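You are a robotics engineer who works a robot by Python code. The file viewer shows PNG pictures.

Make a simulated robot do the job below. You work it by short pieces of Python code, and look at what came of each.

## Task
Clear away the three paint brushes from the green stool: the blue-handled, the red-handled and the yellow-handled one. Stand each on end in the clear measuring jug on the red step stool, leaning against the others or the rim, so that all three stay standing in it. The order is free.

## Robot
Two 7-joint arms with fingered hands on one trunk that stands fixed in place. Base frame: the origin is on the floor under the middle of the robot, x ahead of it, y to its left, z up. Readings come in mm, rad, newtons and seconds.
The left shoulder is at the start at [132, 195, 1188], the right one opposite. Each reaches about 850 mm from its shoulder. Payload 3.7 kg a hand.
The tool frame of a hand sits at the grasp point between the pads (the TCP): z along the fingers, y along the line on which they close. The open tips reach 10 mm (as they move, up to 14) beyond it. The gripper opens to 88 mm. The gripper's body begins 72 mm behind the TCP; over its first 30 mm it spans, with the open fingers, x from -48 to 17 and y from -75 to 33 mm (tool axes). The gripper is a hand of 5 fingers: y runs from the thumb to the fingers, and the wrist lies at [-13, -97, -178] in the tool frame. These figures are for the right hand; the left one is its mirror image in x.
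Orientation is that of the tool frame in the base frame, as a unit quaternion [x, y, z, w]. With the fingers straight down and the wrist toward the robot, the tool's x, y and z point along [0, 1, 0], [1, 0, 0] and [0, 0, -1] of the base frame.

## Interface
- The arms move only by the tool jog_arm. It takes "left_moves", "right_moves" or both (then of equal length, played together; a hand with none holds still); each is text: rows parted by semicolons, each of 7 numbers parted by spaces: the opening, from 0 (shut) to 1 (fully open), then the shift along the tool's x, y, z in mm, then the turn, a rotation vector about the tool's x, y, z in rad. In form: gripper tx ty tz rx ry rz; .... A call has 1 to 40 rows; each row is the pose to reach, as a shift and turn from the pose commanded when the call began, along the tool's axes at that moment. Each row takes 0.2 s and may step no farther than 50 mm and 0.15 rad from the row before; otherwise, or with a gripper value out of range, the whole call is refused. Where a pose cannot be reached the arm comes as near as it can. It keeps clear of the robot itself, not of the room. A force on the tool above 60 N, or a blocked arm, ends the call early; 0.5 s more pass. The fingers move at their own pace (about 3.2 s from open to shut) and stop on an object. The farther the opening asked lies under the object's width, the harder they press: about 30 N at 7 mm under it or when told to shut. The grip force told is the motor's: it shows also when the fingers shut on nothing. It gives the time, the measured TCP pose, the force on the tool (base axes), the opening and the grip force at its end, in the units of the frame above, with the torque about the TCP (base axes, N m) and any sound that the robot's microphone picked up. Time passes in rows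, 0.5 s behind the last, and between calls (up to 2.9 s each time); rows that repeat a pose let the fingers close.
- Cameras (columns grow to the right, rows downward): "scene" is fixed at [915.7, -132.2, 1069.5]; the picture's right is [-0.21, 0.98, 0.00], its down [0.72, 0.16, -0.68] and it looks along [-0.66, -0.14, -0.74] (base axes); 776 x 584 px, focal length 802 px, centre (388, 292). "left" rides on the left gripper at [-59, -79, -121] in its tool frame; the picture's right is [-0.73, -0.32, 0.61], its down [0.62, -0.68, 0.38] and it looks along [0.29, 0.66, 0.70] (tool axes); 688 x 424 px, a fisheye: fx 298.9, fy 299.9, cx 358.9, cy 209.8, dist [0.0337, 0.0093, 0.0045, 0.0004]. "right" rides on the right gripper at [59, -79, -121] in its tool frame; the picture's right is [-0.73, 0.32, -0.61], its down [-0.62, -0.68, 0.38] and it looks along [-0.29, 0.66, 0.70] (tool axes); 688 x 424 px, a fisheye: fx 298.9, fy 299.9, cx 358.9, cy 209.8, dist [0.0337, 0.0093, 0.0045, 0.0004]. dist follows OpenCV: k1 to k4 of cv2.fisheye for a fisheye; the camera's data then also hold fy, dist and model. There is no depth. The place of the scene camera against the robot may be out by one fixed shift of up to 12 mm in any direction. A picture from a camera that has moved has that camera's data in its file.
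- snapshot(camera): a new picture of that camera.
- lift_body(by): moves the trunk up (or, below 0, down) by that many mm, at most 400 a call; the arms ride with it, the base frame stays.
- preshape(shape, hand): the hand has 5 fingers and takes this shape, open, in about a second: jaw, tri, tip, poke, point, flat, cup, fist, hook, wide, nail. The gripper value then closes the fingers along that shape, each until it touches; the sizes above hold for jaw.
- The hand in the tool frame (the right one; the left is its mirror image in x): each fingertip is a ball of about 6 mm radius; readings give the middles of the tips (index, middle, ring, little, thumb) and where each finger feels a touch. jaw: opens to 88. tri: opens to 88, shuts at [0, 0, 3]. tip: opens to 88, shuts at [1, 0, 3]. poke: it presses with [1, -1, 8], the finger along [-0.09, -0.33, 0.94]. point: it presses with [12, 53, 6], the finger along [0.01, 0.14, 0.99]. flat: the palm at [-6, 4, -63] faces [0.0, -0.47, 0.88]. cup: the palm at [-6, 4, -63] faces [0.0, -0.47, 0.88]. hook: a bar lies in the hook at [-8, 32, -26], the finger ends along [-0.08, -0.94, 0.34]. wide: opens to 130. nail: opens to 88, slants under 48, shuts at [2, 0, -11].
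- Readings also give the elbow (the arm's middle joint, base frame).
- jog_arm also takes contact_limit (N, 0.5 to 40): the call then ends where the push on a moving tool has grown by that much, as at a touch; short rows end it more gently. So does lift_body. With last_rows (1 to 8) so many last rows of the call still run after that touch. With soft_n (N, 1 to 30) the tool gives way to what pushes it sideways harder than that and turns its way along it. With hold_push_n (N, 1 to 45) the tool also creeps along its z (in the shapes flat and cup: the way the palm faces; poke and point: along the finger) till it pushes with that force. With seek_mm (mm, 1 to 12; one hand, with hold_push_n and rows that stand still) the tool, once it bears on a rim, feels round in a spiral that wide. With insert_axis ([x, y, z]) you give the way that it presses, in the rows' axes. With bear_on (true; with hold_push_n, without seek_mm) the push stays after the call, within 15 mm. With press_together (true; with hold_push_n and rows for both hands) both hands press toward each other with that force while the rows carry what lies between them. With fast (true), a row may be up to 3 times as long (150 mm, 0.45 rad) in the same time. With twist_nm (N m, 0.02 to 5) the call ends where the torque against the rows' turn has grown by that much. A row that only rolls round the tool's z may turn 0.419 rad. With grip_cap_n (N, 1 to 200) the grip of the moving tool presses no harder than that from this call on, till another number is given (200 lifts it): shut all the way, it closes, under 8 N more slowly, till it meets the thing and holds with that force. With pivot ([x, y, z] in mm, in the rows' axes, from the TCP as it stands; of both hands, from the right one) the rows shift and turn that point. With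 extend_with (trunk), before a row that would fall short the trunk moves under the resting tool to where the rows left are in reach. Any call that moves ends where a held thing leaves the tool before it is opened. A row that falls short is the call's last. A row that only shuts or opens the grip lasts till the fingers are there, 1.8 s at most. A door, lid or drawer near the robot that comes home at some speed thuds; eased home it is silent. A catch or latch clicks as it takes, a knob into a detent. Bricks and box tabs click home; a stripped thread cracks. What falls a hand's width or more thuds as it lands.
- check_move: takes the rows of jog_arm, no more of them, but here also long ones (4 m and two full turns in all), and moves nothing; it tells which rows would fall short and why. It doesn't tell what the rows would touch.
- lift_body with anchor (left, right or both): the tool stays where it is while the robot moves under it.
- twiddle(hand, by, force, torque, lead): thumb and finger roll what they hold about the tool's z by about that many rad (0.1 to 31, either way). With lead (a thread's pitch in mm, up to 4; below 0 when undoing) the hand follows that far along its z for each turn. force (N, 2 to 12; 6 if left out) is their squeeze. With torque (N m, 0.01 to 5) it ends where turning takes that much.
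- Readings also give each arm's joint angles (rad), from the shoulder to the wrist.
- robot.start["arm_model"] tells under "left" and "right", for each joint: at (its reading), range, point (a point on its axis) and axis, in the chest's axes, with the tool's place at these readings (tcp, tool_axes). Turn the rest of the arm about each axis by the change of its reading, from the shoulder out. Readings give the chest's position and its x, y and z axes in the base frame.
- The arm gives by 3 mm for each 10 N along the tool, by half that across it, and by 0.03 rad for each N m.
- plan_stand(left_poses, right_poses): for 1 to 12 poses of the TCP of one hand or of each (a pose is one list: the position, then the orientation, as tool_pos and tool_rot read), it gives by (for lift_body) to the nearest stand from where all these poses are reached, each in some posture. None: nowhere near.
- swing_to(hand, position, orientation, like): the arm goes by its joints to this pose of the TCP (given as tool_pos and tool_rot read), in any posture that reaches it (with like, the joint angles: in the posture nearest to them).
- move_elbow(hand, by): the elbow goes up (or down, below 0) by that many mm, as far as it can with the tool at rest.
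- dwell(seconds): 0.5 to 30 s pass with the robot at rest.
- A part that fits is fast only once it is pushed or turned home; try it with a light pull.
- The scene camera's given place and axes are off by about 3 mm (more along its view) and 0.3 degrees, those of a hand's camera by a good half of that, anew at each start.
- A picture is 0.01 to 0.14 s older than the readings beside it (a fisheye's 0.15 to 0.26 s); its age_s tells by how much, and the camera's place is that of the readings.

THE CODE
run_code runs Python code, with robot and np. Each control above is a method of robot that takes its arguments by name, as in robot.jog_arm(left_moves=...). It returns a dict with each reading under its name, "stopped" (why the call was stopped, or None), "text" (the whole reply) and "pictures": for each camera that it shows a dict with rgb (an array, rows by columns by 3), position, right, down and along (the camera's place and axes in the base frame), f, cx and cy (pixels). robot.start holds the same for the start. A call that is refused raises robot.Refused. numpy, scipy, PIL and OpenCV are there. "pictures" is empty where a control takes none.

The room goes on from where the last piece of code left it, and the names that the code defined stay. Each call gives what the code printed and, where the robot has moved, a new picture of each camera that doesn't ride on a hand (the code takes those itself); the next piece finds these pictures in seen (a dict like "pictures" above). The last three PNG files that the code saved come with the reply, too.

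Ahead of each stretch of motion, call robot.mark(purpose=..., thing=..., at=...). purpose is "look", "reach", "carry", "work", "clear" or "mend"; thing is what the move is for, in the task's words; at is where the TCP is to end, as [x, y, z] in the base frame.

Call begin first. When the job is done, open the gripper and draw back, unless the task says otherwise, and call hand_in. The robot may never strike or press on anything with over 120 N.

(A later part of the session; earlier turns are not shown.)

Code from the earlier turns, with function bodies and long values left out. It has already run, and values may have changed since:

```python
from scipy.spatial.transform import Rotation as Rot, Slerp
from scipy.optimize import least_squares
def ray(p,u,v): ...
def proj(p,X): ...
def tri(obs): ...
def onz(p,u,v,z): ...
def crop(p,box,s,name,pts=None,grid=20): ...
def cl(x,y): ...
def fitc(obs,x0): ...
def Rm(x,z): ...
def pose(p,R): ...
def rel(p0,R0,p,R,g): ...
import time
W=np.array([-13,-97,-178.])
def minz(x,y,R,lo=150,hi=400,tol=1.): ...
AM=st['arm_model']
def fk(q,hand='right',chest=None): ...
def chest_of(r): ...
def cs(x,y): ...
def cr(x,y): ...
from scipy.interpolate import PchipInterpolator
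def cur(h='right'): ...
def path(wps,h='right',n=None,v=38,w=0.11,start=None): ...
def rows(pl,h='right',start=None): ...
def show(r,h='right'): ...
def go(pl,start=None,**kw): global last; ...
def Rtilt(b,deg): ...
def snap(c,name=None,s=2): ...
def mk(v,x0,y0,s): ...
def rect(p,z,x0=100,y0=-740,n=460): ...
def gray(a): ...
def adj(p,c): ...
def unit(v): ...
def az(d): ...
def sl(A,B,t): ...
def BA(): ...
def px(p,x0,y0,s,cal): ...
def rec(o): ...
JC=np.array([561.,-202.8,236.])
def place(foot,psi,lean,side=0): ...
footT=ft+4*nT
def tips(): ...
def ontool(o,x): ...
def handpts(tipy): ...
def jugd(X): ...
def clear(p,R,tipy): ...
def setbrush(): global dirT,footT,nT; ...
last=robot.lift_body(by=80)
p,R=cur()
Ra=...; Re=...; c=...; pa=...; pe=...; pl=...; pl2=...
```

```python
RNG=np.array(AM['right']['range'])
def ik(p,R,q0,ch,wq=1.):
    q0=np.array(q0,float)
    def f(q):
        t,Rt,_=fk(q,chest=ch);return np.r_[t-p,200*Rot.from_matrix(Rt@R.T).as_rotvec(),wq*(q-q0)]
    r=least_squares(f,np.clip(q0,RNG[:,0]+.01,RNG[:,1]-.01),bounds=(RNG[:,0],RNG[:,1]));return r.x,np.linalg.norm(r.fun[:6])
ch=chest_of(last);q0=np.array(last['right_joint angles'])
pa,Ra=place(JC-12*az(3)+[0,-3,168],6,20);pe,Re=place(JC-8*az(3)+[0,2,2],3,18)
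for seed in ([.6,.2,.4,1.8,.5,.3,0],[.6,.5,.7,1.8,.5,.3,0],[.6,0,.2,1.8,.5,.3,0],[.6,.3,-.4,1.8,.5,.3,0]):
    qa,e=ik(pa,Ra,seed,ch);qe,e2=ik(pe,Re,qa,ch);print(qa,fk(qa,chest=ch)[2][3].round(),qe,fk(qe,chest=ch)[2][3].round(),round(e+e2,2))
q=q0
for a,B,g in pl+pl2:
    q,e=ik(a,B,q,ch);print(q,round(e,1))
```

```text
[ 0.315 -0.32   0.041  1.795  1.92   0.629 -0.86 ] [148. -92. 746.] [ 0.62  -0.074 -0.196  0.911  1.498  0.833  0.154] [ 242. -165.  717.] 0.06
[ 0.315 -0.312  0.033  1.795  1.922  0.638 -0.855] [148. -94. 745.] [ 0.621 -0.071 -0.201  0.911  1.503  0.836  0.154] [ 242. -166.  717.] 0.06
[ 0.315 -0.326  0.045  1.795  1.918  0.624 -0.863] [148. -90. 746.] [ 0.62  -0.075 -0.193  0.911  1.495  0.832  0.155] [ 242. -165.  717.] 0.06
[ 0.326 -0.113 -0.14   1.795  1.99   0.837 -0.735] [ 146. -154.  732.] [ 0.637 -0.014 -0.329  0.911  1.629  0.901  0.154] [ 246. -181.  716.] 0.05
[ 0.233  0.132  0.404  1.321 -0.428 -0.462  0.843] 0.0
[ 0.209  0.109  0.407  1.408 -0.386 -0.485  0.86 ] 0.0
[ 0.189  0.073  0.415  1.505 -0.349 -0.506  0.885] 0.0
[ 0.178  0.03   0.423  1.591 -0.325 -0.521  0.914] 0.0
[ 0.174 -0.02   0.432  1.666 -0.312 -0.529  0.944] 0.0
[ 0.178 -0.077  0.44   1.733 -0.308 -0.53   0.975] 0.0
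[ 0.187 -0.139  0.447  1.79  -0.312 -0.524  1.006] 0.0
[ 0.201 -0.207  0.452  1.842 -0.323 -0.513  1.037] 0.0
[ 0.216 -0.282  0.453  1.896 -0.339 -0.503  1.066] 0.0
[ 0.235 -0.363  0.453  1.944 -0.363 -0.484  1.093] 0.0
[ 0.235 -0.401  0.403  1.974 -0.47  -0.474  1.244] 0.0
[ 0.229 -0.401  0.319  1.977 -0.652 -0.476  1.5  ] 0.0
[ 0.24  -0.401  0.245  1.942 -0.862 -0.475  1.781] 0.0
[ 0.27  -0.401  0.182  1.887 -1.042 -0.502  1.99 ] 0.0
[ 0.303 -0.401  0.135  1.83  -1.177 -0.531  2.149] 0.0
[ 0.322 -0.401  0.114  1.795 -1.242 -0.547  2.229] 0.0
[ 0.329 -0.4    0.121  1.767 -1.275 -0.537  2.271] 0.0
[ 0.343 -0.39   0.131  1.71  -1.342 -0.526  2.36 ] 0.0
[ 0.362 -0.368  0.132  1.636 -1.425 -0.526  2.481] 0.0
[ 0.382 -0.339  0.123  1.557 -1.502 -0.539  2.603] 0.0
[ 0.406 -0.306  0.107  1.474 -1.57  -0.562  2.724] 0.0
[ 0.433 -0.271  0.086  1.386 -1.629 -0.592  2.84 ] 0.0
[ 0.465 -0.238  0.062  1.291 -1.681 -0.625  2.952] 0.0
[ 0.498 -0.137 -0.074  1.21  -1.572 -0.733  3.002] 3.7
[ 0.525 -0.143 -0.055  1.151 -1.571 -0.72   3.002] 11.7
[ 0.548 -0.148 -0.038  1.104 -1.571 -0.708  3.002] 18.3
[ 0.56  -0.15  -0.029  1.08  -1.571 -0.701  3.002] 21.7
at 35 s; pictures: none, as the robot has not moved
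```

```python
def jpath(q0,q1,p1,R1,n,g,qm=None,bump=(0,0,0)):
    wt=np.ones(n);wt[[0,-1]]=.4;wt[[1,-2]]=.8;s=np.cumsum(wt)/wt.sum();p,R=cur()
    t0,Rt0,_=fk(q0,chest=ch);dp=p-t0;dr=Rot.from_matrix(R@Rt0.T).as_rotvec();out=[]
    for x in s:
        q=q0+(q1-q0)*x+(0 if qm is None else np.array(qm)*4*x*(1-x));t,Rt,_=fk(q,chest=ch)
        out.append((t+dp*(1-x)+np.array(bump)*4*x*(1-x),(Rot.from_rotvec(dr*(1-x))*Rot.from_matrix(Rt)).as_matrix(),g))
    out[-1]=(p1,R1,g);return out
for seed in ([.33,-.1,-.14,1.8,2,.84,-.73],[.35,.15,-.35,1.8,2.1,1.1,-.6]):
    qa,e=ik(pa,Ra,seed,ch)
    for qm in (None,[0,0,0,0,0,.3,0],[0,0,0,0,-.5,.3,.5]):
        pj=jpath(q0,qa,pa,Ra,18,.35,qm)
        print(qa,qm,robot.check_move(right_moves=rows(pj+pl2))['text'].split('\n')[0])
        print('   feet',[tuple((a+B@footT).round().astype(int).tolist()) for a,B,g in pj[1::2]])
        print('   turn',sum(Rot.from_matrix(pj[i][1].T@pj[i+1][1]).magnitude() for i in range(len(pj)-1)),Rot.from_matrix(cur()[1].T@Ra).magnitude())
```

```text
[ 0.327 -0.105 -0.146  1.795  1.993  0.844 -0.731] None right hand would fall short: row 26, 27, 28, 29 (row 26: joint 7 at its end (1 is at the shoulder); short by 4.0 mm and 0.0 rad; another posture of the arm reaches the last pose; with extend_with the robot looks for a place from which the rows are in reach)
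   feet [(301, -550, 316), (394, -486, 303), (478, -427, 318), (542, -383, 351), (580, -352, 386), (595, -327, 410), (588, -296, 416), (567, -247, 409), (549, -206, 404)]
   turn 1.8966706114590937 1.321015209783483
[ 0.327 -0.105 -0.146  1.795  1.993  0.844 -0.731] [0, 0, 0, 0, 0, 0.3, 0] right hand would fall short: row 26, 27, 28, 29 (row 26: joint 7 at its end (1 is at the shoulder); short by 4.0 mm and 0.0 rad; another posture of the arm reaches the last pose; with extend_with the robot looks for a place from which the rows are in reach)
   feet [(324, -552, 317), (442, -494, 323), (525, -451, 363), (569, -426, 408), (580, -408, 435), (573, -381, 437), (561, -333, 423), (551, -260, 408), (549, -206, 404)]
   turn 2.1047425276757172 1.321015209783483
[ 0.327 -0.105 -0.146  1.795  1.993  0.844 -0.731] [0, 0, 0, 0, -0.5, 0.3, 0.5] right hand would fall short: row 9, 10, 11, 12, 26, 27, 28, 29 (row 9: joint 7 at its end (1 is at the shoulder); short by 21.0 mm and 0.087 rad; another posture of the arm reaches the last pose; with extend_with the robot looks for a place from which the rows are in reach)
   feet [(323, -559, 322), (441, -494, 323), (538, -429, 358), (604, -382, 415), (636, -361, 467), (634, -356, 490), (609, -337, 470), (572, -272, 425), (549, -206, 404)]
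   turn 2.4809127101351174 1.321015209783483
[ 0.388  0.132 -0.363  1.795  2.101  1.079 -0.584] None right hand would fall short: row 26, 27, 28, 29 (row 26: joint 7 at its end (1 is at the shoulder); short by 4.0 mm and 0.0 rad; another posture of the arm reaches the last pose; with extend_with the robot looks for a place from which the rows are in reach)
   feet [(315, -553, 318), (427, -489, 310), (522, -429, 336), (590, -382, 378), (628, -350, 418), (636, -327, 438), (620, -296, 435), (582, -247, 416), (549, -206, 404)]
   turn 2.0970211945094586 1.321015209783483
[ 0.388  0.132 -0.363  1.795  2.101  1.079 -0.584] [0, 0, 0, 0, 0, 0.3, 0] right hand would fall short: row 26, 27, 28, 29 (row 26: joint 7 at its end (1 is at the shoulder); short by 4.0 mm and 0.0 rad; another posture of the arm reaches the last pose; with extend_with the robot looks for a place from which the rows are in reach)
   feet [(338, -555, 319), (474, -494, 333), (568, -448, 386), (615, -421, 440), (627, -405, 470), (617, -381, 468), (596, -335, 444), (568, -261, 416), (549, -206, 404)]
   turn 2.333549306438842 1.321015209783483
[ 0.388  0.132 -0.363  1.795  2.101  1.079 -0.584] [0, 0, 0, 0, -0.5, 0.3, 0.5] every row is in reach
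   feet [(337, -561, 324), (475, -492, 332), (583, -416, 380), (652, -361, 450), (683, -338, 513), (681, -339, 537), (651, -329, 504), (595, -271, 438), (549, -206, 404)]
   turn 2.828624988278558 1.321015209783483
at 35 s; pictures: scene
```

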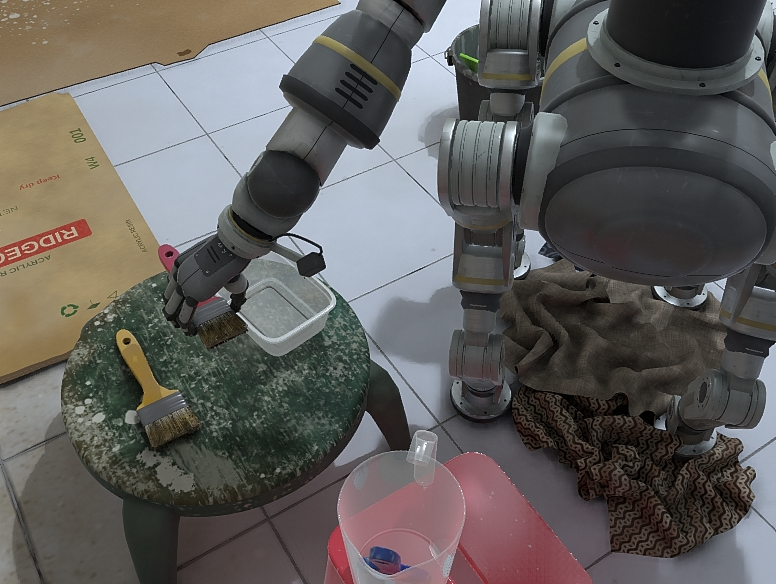

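```python
pa,Ra=place(JC+[-16,-10,182],6,20)
qa,e=ik(pa,Ra,[.33,-.1,-.14,1.8,2,.84,-.73],ch)
print([tuple((a+B@footT).round().astype(int).tolist()) for a,B,g in jpath(q0,qa,pa,Ra,18,.35)])
robot.mark(purpose='carry',thing='red-handled paint brush',at=[597,-199,401])
ps=pose(pa,Ra)
last=robot.swing_to(hand='right',position=ps[:3],orientation=ps[3:],like=[float(v) for v in qa]);show(last)
R14=snap('right','r.png');S14=snap('scene');crop(S14,(280,300,520,584),4,'a.png')
```

```text
[(265, -576, 331), (303, -551, 318), (351, -519, 308), (398, -488, 307), (443, -458, 313), (483, -431, 326), (518, -408, 343), (546, -388, 363), (568, -372, 382), (584, -359, 400), (592, -348, 415), (595, -336, 425), (593, -322, 430), (587, -305, 430), (577, -283, 427), (564, -255, 423), (552, -228, 419), (545, -213, 418)]
Traceback (most recent call last):
  File "code38", line 7, in <module>
    last=robot.swing_to(hand='right',position=ps[:3],orientation=ps[3:],like=[float(v) for v in qa]);show(last)
Refused: it found no way there; nothing moved
at 35 s; pictures: scene
```

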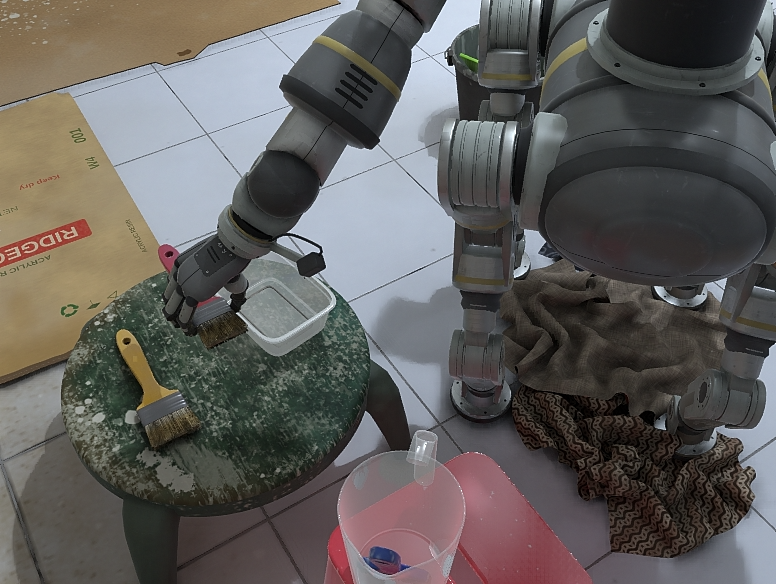

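```python
pa,Ra=place(JC+[-12,-3,168],6,20);pe,Re=place(JC+[-8,2,2],3,18)
pl2=path([(pe,Re,.35)],start=(pa,Ra),v=20)
def bpath(p1,R1,n,g,bump,rb,start=None):
    p,R=start or cur();wt=np.ones(n);wt[[0,-1]]=.4;wt[[1,-2]]=.8;s=np.clip(np.cumsum(wt)/wt.sum(),0,1)
    return [(p+(p1-p)*x+np.array(bump)*4*x*(1-x),Rot.from_rotvec(np.array(rb)*4*x*(1-x)).as_matrix()@sl(R,R1,x),g) for x in s]
def turn(pj): 
    Rs_=[cur()[1]]+[a[1] for a in pj];return sum(Rot.from_matrix(a.T@b).magnitude() for a,b in zip(Rs_[:-1],Rs_[1:]))
rng=np.random.default_rng(0);res=[];t0=time.time();k=0
while time.time()-t0<45:
    rb=rng.normal(size=3);rb*=rng.uniform(.1,.5)/np.linalg.norm(rb);bump=np.array([rng.uniform(-30,40),rng.uniform(-40,20),rng.uniform(50,75)])
    pj=bpath(pa,Ra,17,.35,bump,rb);k+=1
    c=robot.check_move(right_moves=rows(pj+pl2))['text'].split('\n')[0]
    if c.startswith('every'): res.append((turn(pj),rb,bump))
print(k,len(res))
for r_ in sorted(res,key=lambda a:a[0])[:15]: print(r_)
```

```text
44 0
at 35 s; pictures: scene
```

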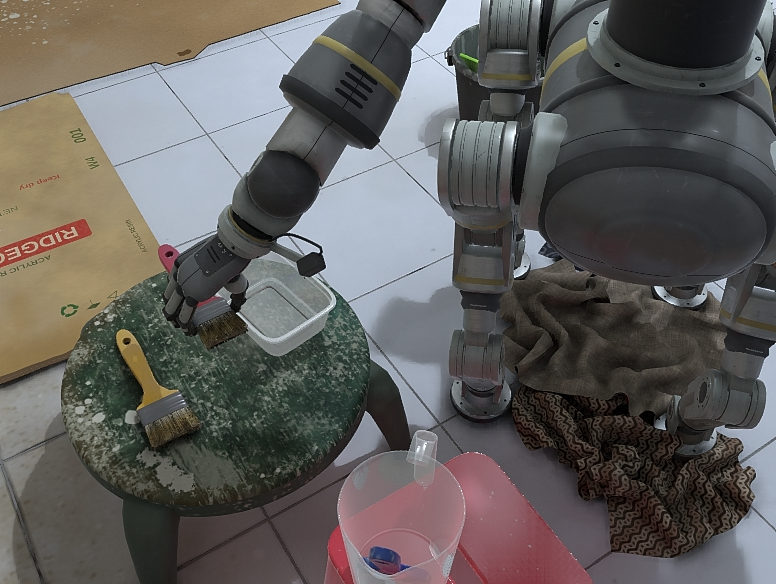

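```python
p,R=cur()
for psi,fx,lean,side in [(-10,-8,18,0),(-20,-8,18,0),(-30,-8,18,0),(0,-22,24,0),(-10,-22,24,0),(-20,-22,24,0),(0,-34,28,0),(0,-12,20,10),(0,-12,20,-10),(-10,-15,21,10),(-10,-15,21,-8)]:
    ftp=JC+fx*az(psi)+[0,0,3]-az(psi+90)*160*np.tan(np.radians(side))
    pa_,Ra_=place(ftp+[0,0,165],psi,lean+2,side);pe_,Re_=place(ftp,psi,lean,side)
    pj=bpath(pa_,Ra_,17,.35,(0,0,60),(0,0,0))+path([(pe_,Re_,.35)],start=(pa_,Ra_),v=20)
    q,e=ik(pe_,Re_,[.637,-.014,-.329,.911,1.629,.901,.154],ch)
    print(psi,fx,lean,side,pe_.round(),q,len(pj),robot.check_move(right_moves=rows(pj))['text'].split('\n')[0][:150])
```

```text
-10 -8 18 0 [ 597. -209.  398.] [ 0.713 -0.096 -0.252  0.802  1.664  1.05   0.199] 28 right hand would fall short: row 25, 26, 27, 28 (row 25: joint 7 at its end (1 is at the shoulder); short by 16.0 mm and 0.0 rad; another posture of t
-20 -8 18 0 [ 595. -215.  398.] [ 0.802 -0.149 -0.196  0.673  1.696  1.163  0.27 ] 28 right hand would fall short: row 24, 25, 26, 27, 28 (row 24: joint 7 at its end (1 is at the shoulder); short by 13.0 mm and 0.0 rad; another posture 
-30 -8 18 0 [ 593. -221.  398.] [ 0.93  -0.188 -0.143  0.475  1.745  1.266  0.384] 28 right hand would fall short: row 23, 24, 25, 26, 27, 28 (row 23: the arm would meet the robot's body; short by 13.0 mm and 0.0 rad; another posture of
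0 -22 24 0 [ 600. -203.  392.] [ 0.651 -0.05  -0.261  0.933  1.737  0.908 -0.031] 28 right hand would fall short: row 27, 28 (row 27: joint 7 at its end (1 is at the shoulder); short by 4.0 mm and 0.0 rad; another posture of the arm re
-10 -22 24 0 [ 599. -210.  392.] [ 0.715 -0.109 -0.206  0.843  1.748  1.023  0.028] 28 right hand would fall short: row 27, 28 (row 27: joint 7 at its end (1 is at the shoulder); short by 14.0 mm and 0.0 rad; another posture of the arm r
-20 -22 24 0 [ 597. -216.  392.] [ 0.799 -0.156 -0.15   0.726  1.769  1.134  0.109] 28 right hand would fall short: row 26, 27, 28 (row 26: joint 7 at its end (1 is at the shoulder); short by 15.0 mm and 0.0 rad; another posture of the a
0 -34 28 0 [ 598. -203.  388.] [ 0.654 -0.06  -0.238  0.949  1.804  0.905 -0.147] 28 every row is in reach
0 -12 20 10 [ 598. -202.  394.] [ 0.757 -0.073 -0.358  0.655  1.538  1.094  0.203] 28 right hand would fall short: row 25, 26, 27, 28 (row 25: joint 7 at its end (1 is at the shoulder); short by 14.0 mm and 0.0 rad; another posture of t
0 -12 20 -10 [ 598. -204.  394.] [ 0.593 -0.004 -0.256  1.041  1.838  0.775  0.04 ] 28 right hand would fall short: row 27, 28 (row 27: joint 7 at its end (1 is at the shoulder); short by 7.0 mm and 0.0 rad; another posture of the arm re
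-10 -15 21 10 [ 597. -208.  393.] [ 0.865 -0.14  -0.294  0.484  1.599  1.201  0.25 ] 28 right hand would fall short: row 25, 26, 27, 28 (row 25: joint 7 at its end (1 is at the shoulder); short by 17.0 mm and 0.0 rad; another posture of t
-10 -15 21 -8 [ 597. -210.  394.] [ 0.649 -0.078 -0.199  0.962  1.817  0.915  0.073] 28 right hand would fall short: row 27, 28 (row 27: joint 7 at its end (1 is at the shoulder); short by 15.0 mm and 0.017 rad; another posture of the arm
at 35 s; pictures: scene
```

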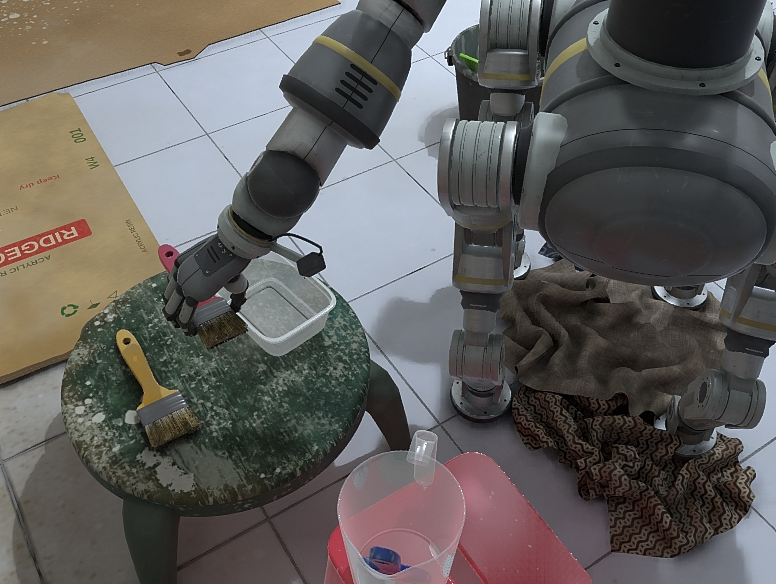

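```python
p,R=cur()
for pm,f in [((560,-300,570),.85),((540,-340,560),.8),((580,-260,590),.95)]:
    Rm_=sl(R,Ra,f)
    for seed in ([.33,.1,.1,1.8,1.9,.5,-.8],[.35,.35,-.15,1.8,2,.8,-.7]):
        qm,e=ik(np.array(pm),Rm_,seed,ch)
        pj=jpath(q0,qm,np.array(pm),Rm_,12,.35)
        print(pm,qm,fk(qm,chest=ch)[2][3].round(),round(turn(pj),2),[tuple((a+B@footT).round().astype(int).tolist()) for a,B,g in pj[1::2]])
```

```text
(560, -300, 570) [ 0.214  0.111 -0.003  1.975  2.399  0.846 -1.086] [ 111. -232.  744.] 1.93 [(335, -548, 320), (472, -488, 349), (551, -457, 415), (559, -439, 451), (521, -385, 438), (488, -322, 423)]
(560, -300, 570) [ 0.233  0.325 -0.167  1.975  2.406  1.002 -0.872] [ 123. -297.  754.] 2.08 [(348, -553, 324), (500, -491, 361), (584, -454, 434), (592, -434, 469), (541, -382, 444), (488, -322, 423)]
(540, -340, 560) [ 0.161  0.244  0.028  1.967  2.503  0.835 -1.082] [  99. -277.  758.] 1.89 [(331, -557, 323), (463, -509, 354), (538, -487, 418), (543, -475, 451), (500, -427, 434), (461, -368, 418)]
(540, -340, 560) [ 0.171  0.442 -0.124  1.967  2.494  0.963 -0.864] [ 112. -335.  774.] 2.01 [(343, -561, 326), (487, -512, 363), (567, -482, 432), (573, -467, 464), (518, -423, 439), (461, -368, 418)]
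(580, -260, 590) [ 0.252 -0.05  -0.021  1.982  2.249  0.816 -1.015] [ 122. -179.  737.] 1.97 [(335, -538, 316), (475, -461, 340), (559, -418, 406), (575, -392, 449), (548, -335, 445), (522, -271, 436)]
(580, -260, 590) [ 0.278  0.187 -0.198  1.982  2.272  1.014 -0.811] [ 131. -252.  739.] 2.14 [(351, -544, 320), (508, -467, 356), (597, -420, 432), (610, -393, 472), (568, -335, 454), (522, -271, 436)]
at 35 s; pictures: none, as the robot has not moved
```

```python
pm=np.array([560.,-300,570]);Rm_=sl(R,Ra,.85);qm,e=ik(pm,Rm_,[.22,.2,-.07,1.975,2.4,.9,-1.0],ch)
ps=pose(pm,Rm_)
robot.mark(purpose='carry',thing='red-handled paint brush',at=[597,-199,401])
last=robot.swing_to(hand='right',position=ps[:3],orientation=ps[3:],like=[float(v) for v in qm]);show(last)
R14=snap('right','r.png');S14=snap('scene');crop(S14,(150,250,450,530),4,'a.png')
print(robot.check_move(right_moves=rows(path([(pa,Ra,.35)])+pl2))['text'])
```

```text
Traceback (most recent call last):
  File "code42", line 5, in <module>
    last=robot.swing_to(hand='right',position=ps[:3],orientation=ps[3:],like=[float(v) for v in qm]);show(last)
Refused: it found no way there; nothing moved
at 35 s; pictures: scene
```

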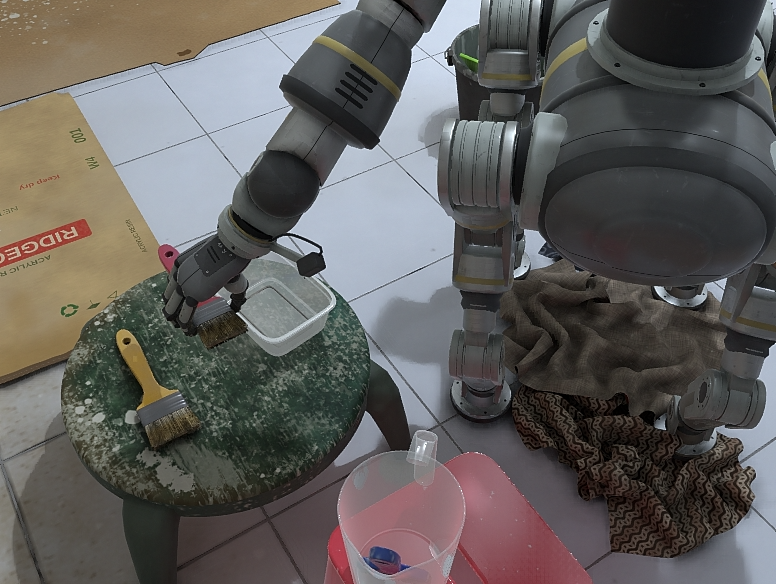

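```python
def wpath(p1,R1,n,g,t1,lead,rb=(0,0,0),bump=(0,0,40),start=None):
    # rotation is done by fraction t1 of the time; meanwhile the wrist covers 'lead' of its way
    p,R=start or cur();w0=p+R@W;w1=p1+R1@W
    wt=np.ones(n);wt[[0,-1]]=.4;wt[[1,-2]]=.8;s=np.clip(np.cumsum(wt)/wt.sum(),0,1)
    fr=PchipInterpolator([0,t1*.85,min(t1*1.25,.95),1],[0,.85,1,1]);fw=PchipInterpolator([0,t1,1],[0,lead,1]);out=[]
    for x in s:
        a=float(np.clip(fr(x),0,1));b=float(fw(x));Rx=Rot.from_rotvec(np.array(rb)*4*x*(1-x)).as_matrix()@sl(R,R1,a)
        out.append((w0+(w1-w0)*b+np.array(bump)*4*b*(1-b)-Rx@W,Rx,g))
    return out
for lead in (0.02,.1,.2):
  for rb in [(0,0,0),(-.08,-.12,0),(-.15,-.22,0),(0,-.15,.12),(-.12,-.08,-.12)]:
    pj=wpath(pa,Ra,22,.35,.55,lead,rb)
    print(lead,rb,round(turn(pj),2),robot.check_move(right_moves=rows(pj+pl2))['text'].split('\n')[0][:130])
```

```text
0.02 (0, 0, 0) 1.32 right hand would fall short: row 30, 31, 32, 33 (row 30: joint 7 at its end (1 is at the shoulder); short by 4.0 mm and 0.0 rad; a
0.02 (-0.08, -0.12, 0) 1.51 right hand would fall short: row 16 (row 16: the arm would meet the robot's body; short by 26.0 mm and 0.017 rad; another posture 
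0.02 (-0.15, -0.22, 0) 1.69 right hand would fall short: row 20, 21, 22, 23, 30, 31, 32, 33 (row 20: the arm would meet the robot's body; short by 47.0 mm and
0.02 (0, -0.15, 0.12) 1.56 right hand would fall short: row 30, 31, 32, 33 (row 30: joint 7 at its end (1 is at the shoulder); short by 4.0 mm and 0.0 rad; a
0.02 (-0.12, -0.08, -0.12) 1.57 right hand would fall short: row 14 (row 14: the arm would meet the robot's body; short by 23.0 mm and 0.035 rad; another posture 
0.1 (0, 0, 0) 1.32 right hand would fall short: row 30, 31, 32, 33 (row 30: joint 7 at its end (1 is at the shoulder); short by 4.0 mm and 0.0 rad; a
0.1 (-0.08, -0.12, 0) 1.51 right hand would fall short: row 15 (row 15: the arm would meet the robot's body; short by 22.0 mm and 0.0 rad; another posture of
0.1 (-0.15, -0.22, 0) 1.69 right hand would fall short: row 19, 20, 21, 22, 23, 30, 31, 32, 33 (row 19: the arm would meet the robot's body; short by 9.0 mm 
0.1 (0, -0.15, 0.12) 1.56 right hand would fall short: row 30, 31, 32, 33 (row 30: joint 7 at its end (1 is at the shoulder); short by 4.0 mm and 0.0 rad; a
0.1 (-0.12, -0.08, -0.12) 1.57 right hand would fall short: row 30, 31, 32, 33 (row 30: joint 7 at its end (1 is at the shoulder); short by 4.0 mm and 0.0 rad; a
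0.2 (0, 0, 0) 1.32 right hand would fall short: row 30, 31, 32, 33 (row 30: joint 7 at its end (1 is at the shoulder); short by 4.0 mm and 0.0 rad; a
0.2 (-0.08, -0.12, 0) 1.51 right hand would fall short: row 30, 31, 32, 33 (row 30: joint 7 at its end (1 is at the shoulder); short by 4.0 mm and 0.0 rad; a
0.2 (-0.15, -0.22, 0) 1.69 right hand would fall short: row 19, 20, 21, 22, 23, 30, 31, 32, 33 (row 19: the arm would meet the robot's body; short by 21.0 mm
0.2 (0, -0.15, 0.12) 1.56 right hand would fall short: row 30, 31, 32, 33 (row 30: joint 7 at its end (1 is at the shoulder); short by 4.0 mm and 0.0 rad; a
0.2 (-0.12, -0.08, -0.12) 1.57 right hand would fall short: row 30, 31, 32, 33 (row 30: joint 7 at its end (1 is at the shoulder); short by 4.0 mm and 0.0 rad; a
at 35 s; pictures: scene
```

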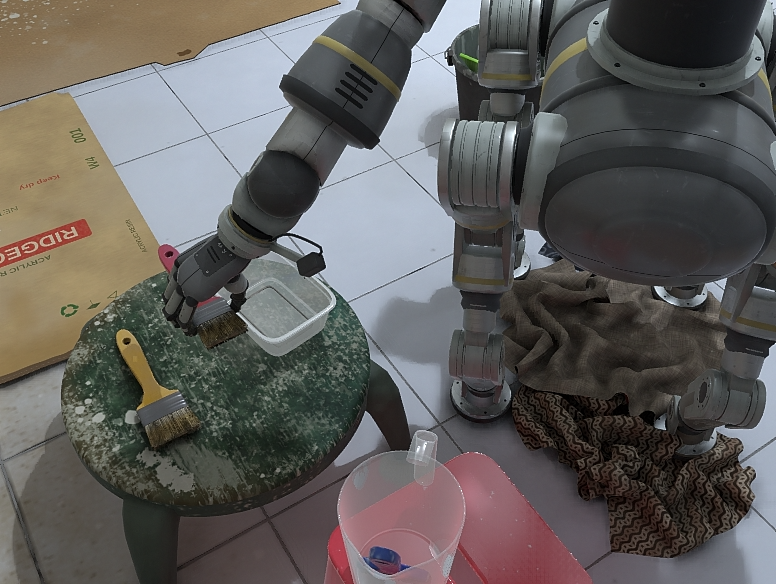

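```python
res=[];t0=time.time();k=0
while time.time()-t0<55:
    rb=np.array([rng.uniform(-.14,-.03),rng.uniform(-.15,-.02),rng.uniform(-.14,.03)]);lead=rng.uniform(.03,.16)
    bump=np.array([rng.uniform(10,70),rng.uniform(-60,0),rng.uniform(20,50)])
    pj=wpath(pa,Ra,22,.35,.55,lead,rb,bump);k+=1
    c=robot.check_move(right_moves=rows(pj+pl2))['text'].split('\n')[0]
    if c.startswith('every'): res.append((turn(pj),lead,rb,bump))
print(k,len(res))
res.sort(key=lambda a:a[0])
for r_ in res: print(r_)
```

```text
44 0
at 35 s; pictures: scene
```

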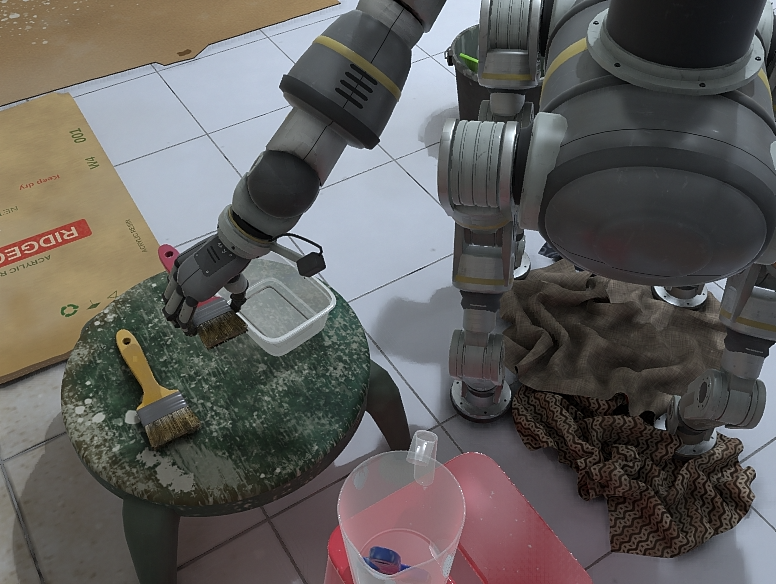

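```python
for psi,fx,fy,lean,side,h in [(3,-22,14,24,-4,7),(3,-20,14,23.5,-4,8),(3,-24,14,25,-4,6),(8,-22,12,24,-5,7),(3,-17,14,22.5,-4,10)]:
    ftp=JC+[fx,fy,h]
    pa_,Ra_=place(JC+[fx,fy-6,168],psi,lean,side);pe_,Re_=place(ftp,psi,lean,side)
    pj=bpath(pa_,Ra_,17,.35,(0,0,60),(0,0,0))+path([(pe_,Re_,.35)],start=(pa_,Ra_),v=20)
    print(psi,fx,lean,side,pe_.round(),clear(pe_,Re_,28),clear(pe_,Re_,36),len(pj),robot.check_move(right_moves=rows(pj))['text'].split('\n')[0][:150])
print([tuple((a+B@footT).round().astype(int).tolist()) for a,B,g in pj[:17]])
```

```text
3 -22 24 -4 [ 600. -197.  396.] (np.float64(4.0), array([-9., 43., -4.])) (np.float64(0.3), array([-9., 48., -4.])) 28 every row is in reach
3 -20 23.5 -4 [ 601. -197.  397.] (np.float64(4.5), array([-9., 43., -4.])) (np.float64(1.1), array([-9., 48., -4.])) 28 every row is in reach
3 -24 25 -4 [ 601. -197.  394.] (np.float64(2.8), array([-9., 43., -4.])) (np.float64(-1.2), array([-9., 48., -4.])) 28 every row is in reach
8 -22 24 -5 [ 601. -197.  396.] (np.float64(1.0), array([-9., 43., -4.])) (np.float64(-2.4), array([-9., 48., -4.])) 28 every row is in reach
3 -17 22.5 -4 [ 601. -198.  400.] (np.float64(6.3), array([-9., 43., -4.])) (np.float64(3.5), array([-9., 48., -4.])) 27 every row is in reach
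[(251, -579, 347), (261, -560, 359), (274, -535, 373), (288, -511, 385), (304, -485, 395), (320, -460, 403), (338, -434, 409), (356, -408, 414), (376, -382, 418), (396, -356, 420), (418, -329, 421), (441, -303, 420), (464, -277, 418), (488, -251, 415), (513, -225, 411), (534, -205, 406), (544, -195, 404)]
at 35 s; pictures: scene
```

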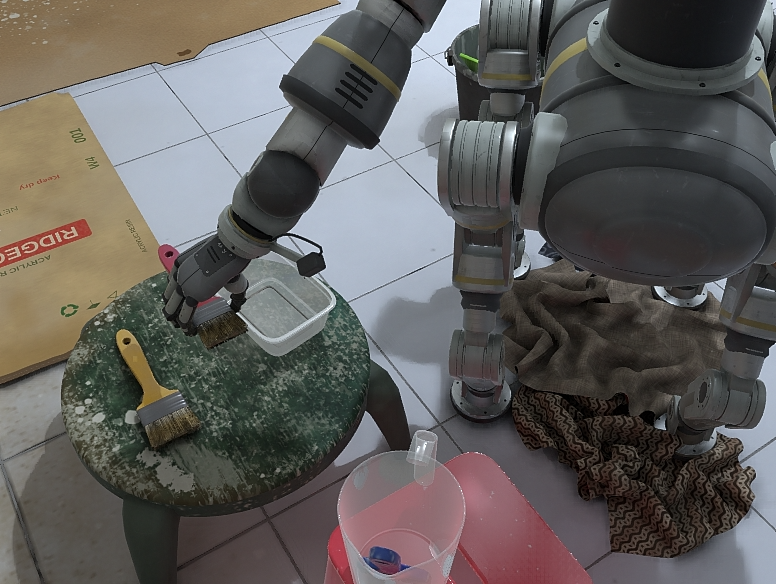

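```python
pa,Ra=place(JC+[-19,8,168],3,22.5,-4);pe,Re=place(JC+[-19,14,9],3,22.5,-4)
robot.mark(purpose='carry',thing='red-handled paint brush',at=[float(v) for v in pe])
go(bpath(pa,Ra,16,.35,(0,0,58),(0,0,0)));CMD=(pa,Ra)
R14=snap('right','r.png');S14=snap('scene');crop(S14,(280,340,520,584),4,'a.png')
print(robot.check_move(right_moves=rows(path([(pe,Re,.35)],start=CMD,v=22),start=CMD))['text'])
```

```text
t 39.7 stopped None
  tool_pos [600.9, -203.9, 557.4]
  tool_rot [0.907, -0.007, 0.42, -0.041]
  wrist_force [0.2, 0.1, -1.0]
  ft_torque [0.02, -0.01, 0.0]
  gripper_width 36.7
  grip_force 25.3
  fingertips [[6.2, 28.7, 3.1], [-9.4, 28.7, 4.4], [-22.2, 25.8, 0.1], [-34.6, 23.2, -10.4], [0.7, -28.0, 3.1]]
  joint angles [0.443, 0.209, -0.424, 1.813, -0.883, -1.204, 2.58]
  elbow [180.6, -249.9, 726.0]
  right_touch [[6.5, 25.1, 3.0], [-8.6, 24.9, 3.5], [-21.0, 24.5, 5.5], None, [0.8, -24.9, 3.0]]
  right joints allow a turn about the tool's z of [2.094, -6.283]
  trunk travel left (down, up) [-80.0, 336.0]
  chest position [224.8, -0.5, 1062.4]
  chest axes [[0.7621, 0.0, -0.6474], [0.0, 1.0, 0.0], [0.6474, 0.0, 0.7621]]
right hand would fall short: row 10 (row 10: joint 7 at its end (1 is at the shoulder); short by 5.0 mm and 0.0 rad; another posture of the arm reaches the last pose; with extend_with the robot looks for a place from which the rows are in reach)
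right fingertips at the last pose, as now bent (base frame): [[607.0, -226.0, 400.0], [598.0, -227.0, 388.0], [586.0, -222.0, 380.0], [571.0, -220.0, 378.0], [603.0, -170.0, 401.0]]
at 40 s; pictures: scene, r.png, a.png
```

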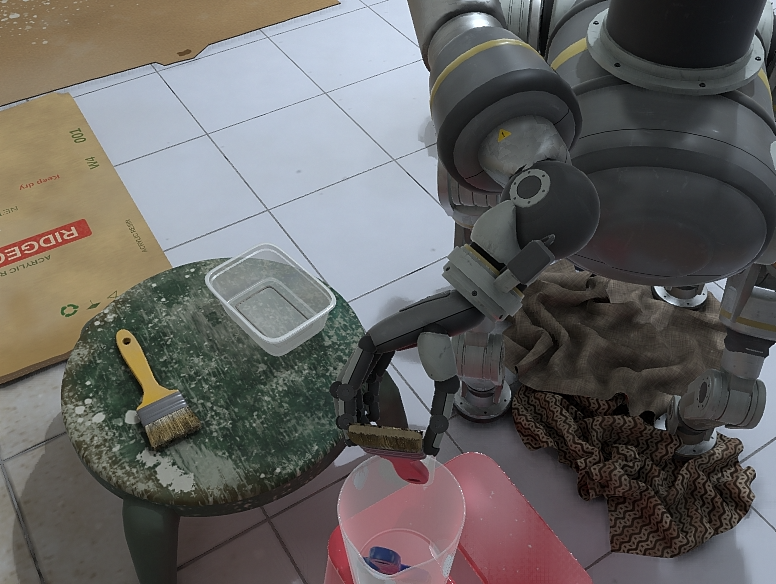

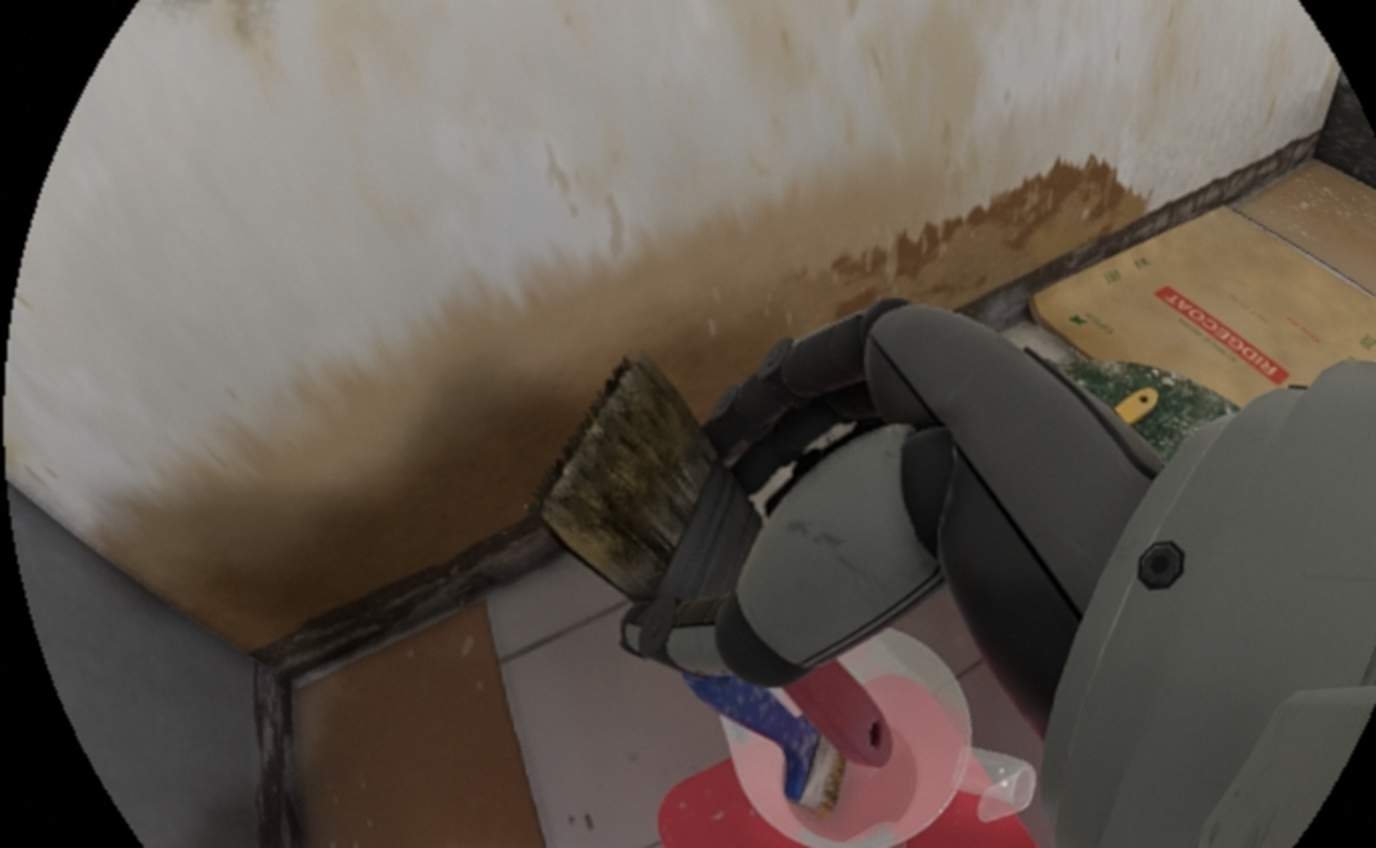

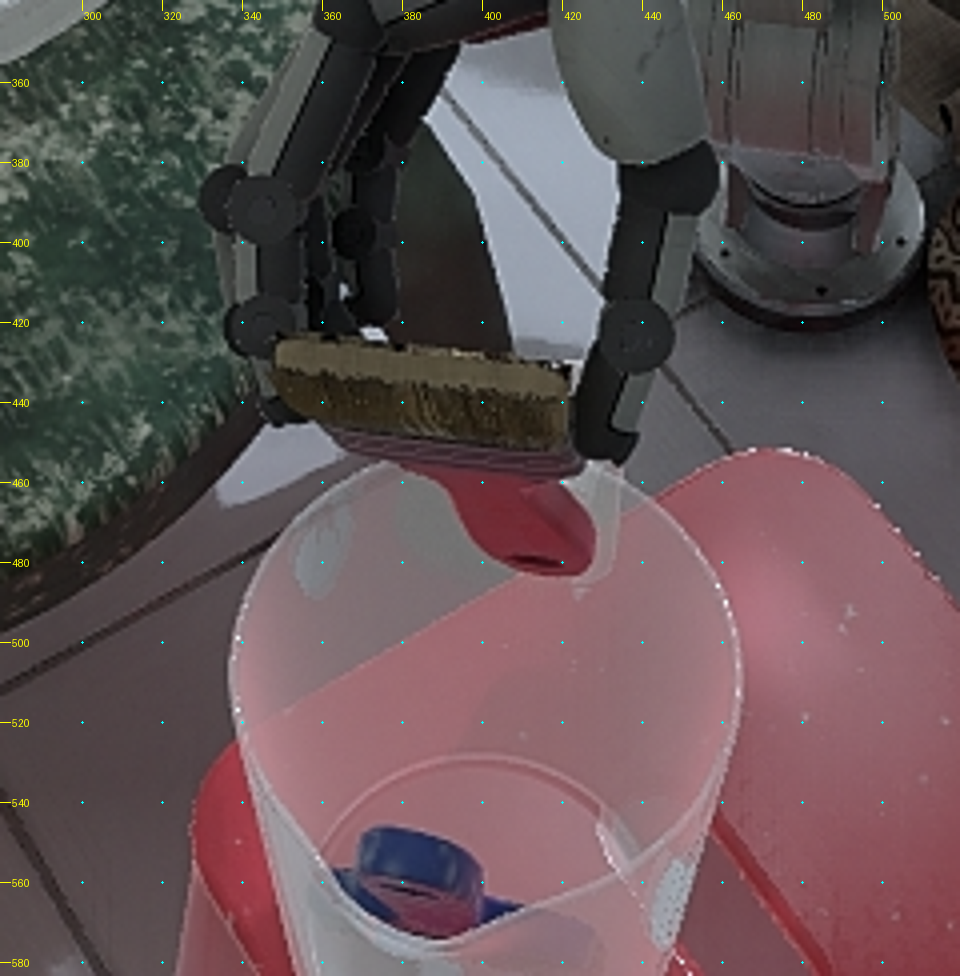

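```python
p1,R1=place(JC+[-23,13,28],3,24,-4);pe,Re=place(JC+[-23,13,8],3,24,-4)
pl=path([(p1,R1,.35)],start=CMD,v=25);pl3=[(p1+(pe-p1)*k/5,Re,.35) for k in range(1,6)]
c=robot.check_move(right_moves=rows(pl+pl3,start=CMD))['text'];print(c,pe)
if c.startswith('every'):
    robot.mark(purpose='carry',thing='red-handled paint brush',at=[float(v) for v in pe])
    go(pl,start=CMD);CMD=(p1,R1)
    if not last['stopped']: go(pl3,start=CMD,contact_limit=2)
R15=snap('right','r.png');S15=snap('scene');crop(S15,(280,380,520,584),4,'a.png');L15=snap('left');crop(L15,(400,0,560,110),7,'b.png')
```

```text
every row is in reach
right fingertips at the last pose, as now bent (base frame): [[607.0, -227.0, 398.0], [598.0, -227.0, 386.0], [586.0, -223.0, 378.0], [570.0, -221.0, 376.0], [603.0, -171.0, 398.0]] [ 599.253 -198.432  396.932]
t 41.7 stopped None
  tool_pos [600.6, -199.4, 416.7]
  tool_rot [0.912, -0.009, 0.408, -0.04]
  wrist_force [0.2, 0.1, -0.8]
  ft_torque [0.04, -0.01, -0.04]
  gripper_width 36.7
  grip_force 25.7
  fingertips [[6.2, 28.7, 3.1], [-9.4, 28.7, 4.4], [-22.2, 25.8, 0.1], [-34.6, 23.2, -10.4], [0.7, -28.0, 3.1]]
  joint angles [0.602, 0.115, -0.469, 1.176, -1.082, -0.972, 2.995]
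  elbow [234.7, -218.6, 717.7]
  right_touch [[5.8, 25.5, 3.0], [-9.2, 25.3, 4.0], [-21.7, 25.1, 5.2], None, [1.5, -25.6, 2.5]]
  right joints allow a turn about the tool's z of [4.014, -6.283]
  trunk travel left (down, up) [-80.0, 336.0]
  chest position [224.8, -0.5, 1062.3]
  chest axes [[0.762, 0.0, -0.6476], [0.0, 1.0, 0.0], [0.6476, 0.0, 0.762]]
t 43.3 stopped None
  tool_pos [599.6, -200.1, 397.1]
  tool_rot [0.912, -0.008, 0.407, -0.041]
  wrist_force [-0.9, -0.2, 0.0]
  ft_torque [-0.02, 0.0, 0.01]
  gripper_width 36.7
  grip_force 25.5
  fingertips [[6.2, 28.7, 3.1], [-9.4, 28.7, 4.4], [-22.2, 25.8, 0.1], [-34.6, 23.2, -10.4], [0.7, -28.0, 3.1]]
  joint angles [0.592, -0.065, -0.171, 1.051, -1.381, -0.768, 3.007]
  elbow [230.3, -169.6, 716.0]
  right_touch [[6.3, 24.7, 3.2], [-8.7, 25.0, 3.6], [-20.8, 24.8, 5.6], None, [1.2, -25.2, 3.3]]
  right joints allow a turn about the tool's z of [4.014, 0.0]
  trunk travel left (down, up) [-80.0, 336.0]
  chest position [224.7, -0.4, 1062.1]
  chest axes [[0.7617, 0.0, -0.6479], [0.0, 1.0, -0.0001], [0.6479, 0.0001, 0.7617]]
at 43 s; pictures: scene, r.png, a.png, b.png
```

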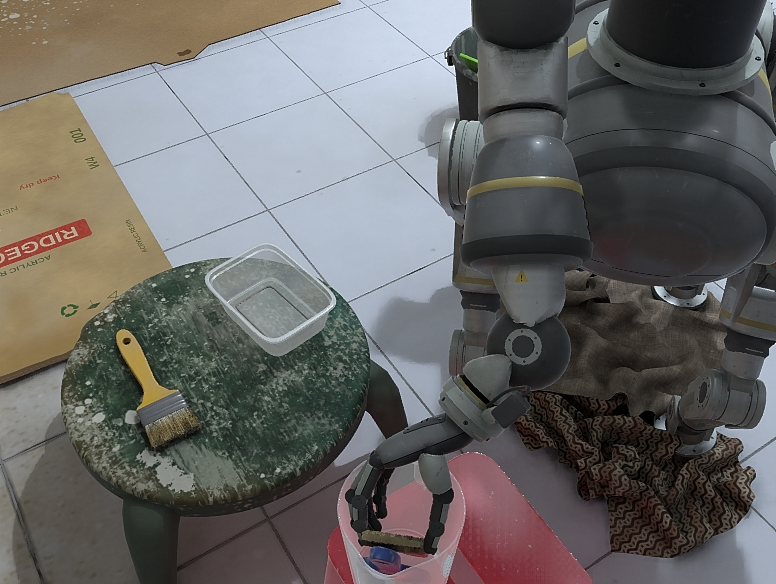

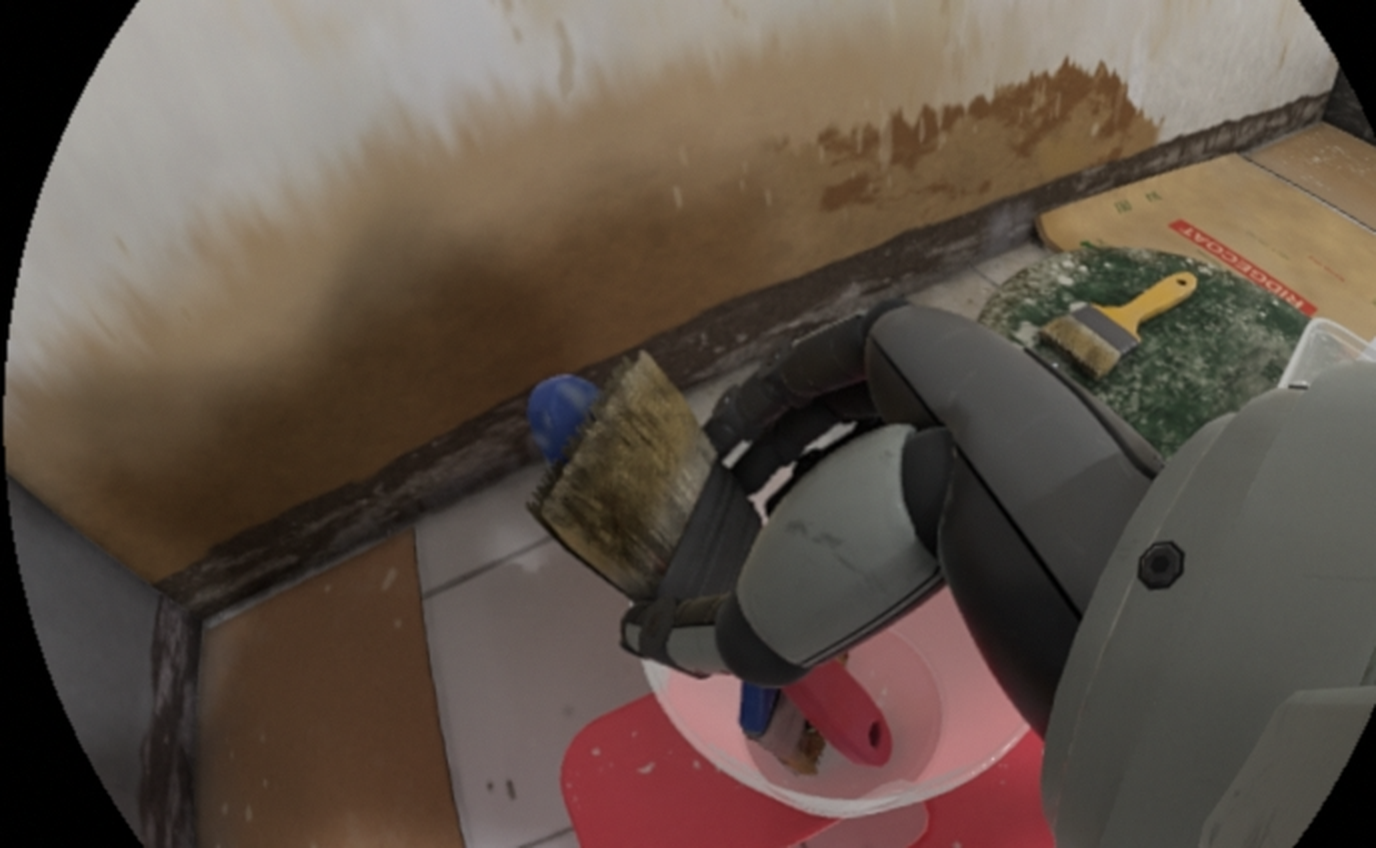

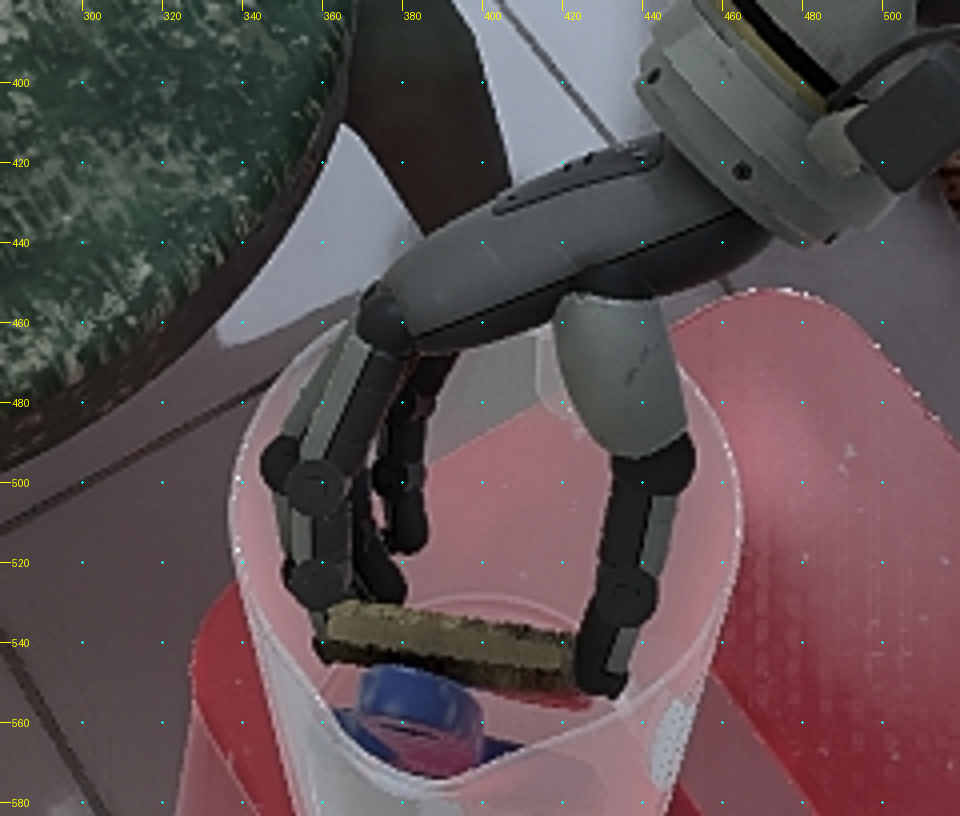

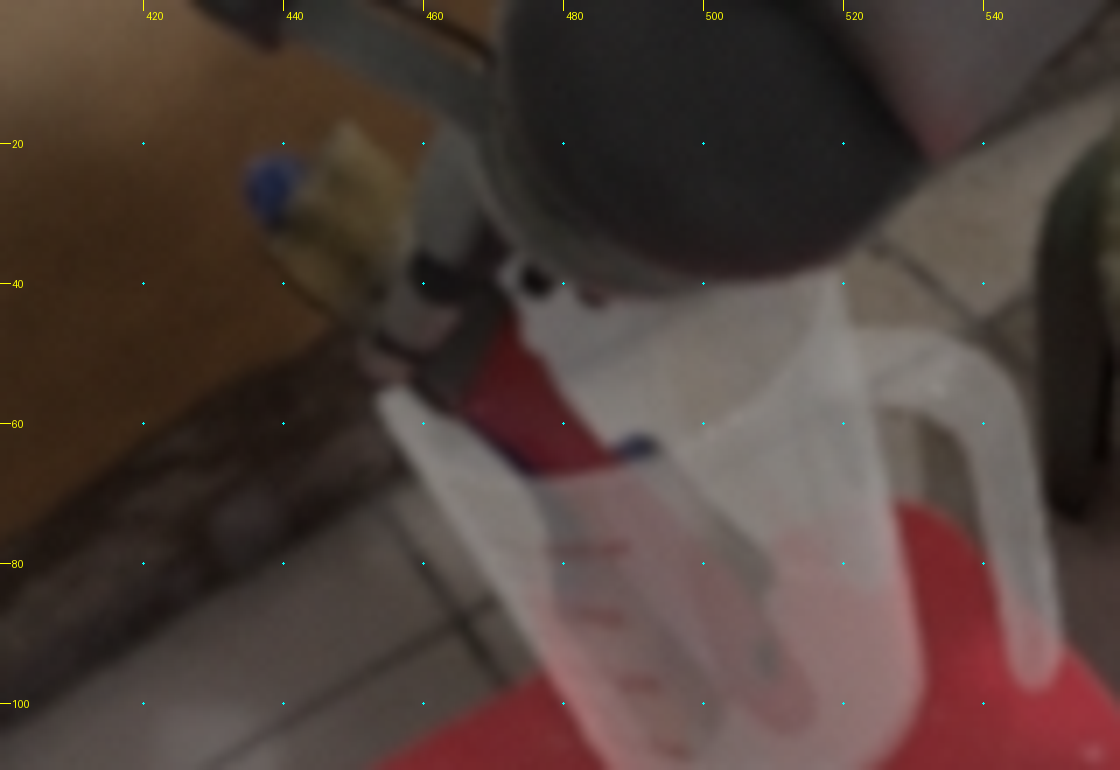

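```python
p,R=cur()
robot.mark(purpose='clear',thing='red-handled paint brush',at=[float(v) for v in p])
go([(p,R,.6)])
R16=snap('right','r.png');S16=snap('scene');crop(S16,(280,380,520,584),4,'a.png');L16=snap('left');crop(L16,(400,0,560,140),7,'b.png')
```

```text
t 45.3 stopped None
  tool_pos [599.6, -200.3, 397.5]
  tool_rot [0.912, -0.009, 0.407, -0.041]
  wrist_force [0.6, 0.3, 0.7]
  ft_torque [0.02, 0.02, 0.03]
  gripper_width 54.3
  grip_force 0.0
  fingertips [[5.0, 32.1, 3.9], [-9.2, 33.0, 2.4], [-23.2, 32.9, -0.3], [-35.8, 34.0, -9.5], [-0.2, -34.2, 3.1]]
  joint angles [0.59, -0.065, -0.171, 1.054, -1.377, -0.768, 3.005]
  elbow [230.3, -169.6, 716.0]
  right joints allow a turn about the tool's z of [4.014, 0.0]
  trunk travel left (down, up) [-80.0, 336.0]
  chest position [224.9, -0.5, 1062.1]
  chest axes [[0.7616, 0.0, -0.6481], [0.0, 1.0, 0.0], [0.6481, 0.0, 0.7616]]
at 45 s; pictures: scene, r.png, a.png, b.png
```

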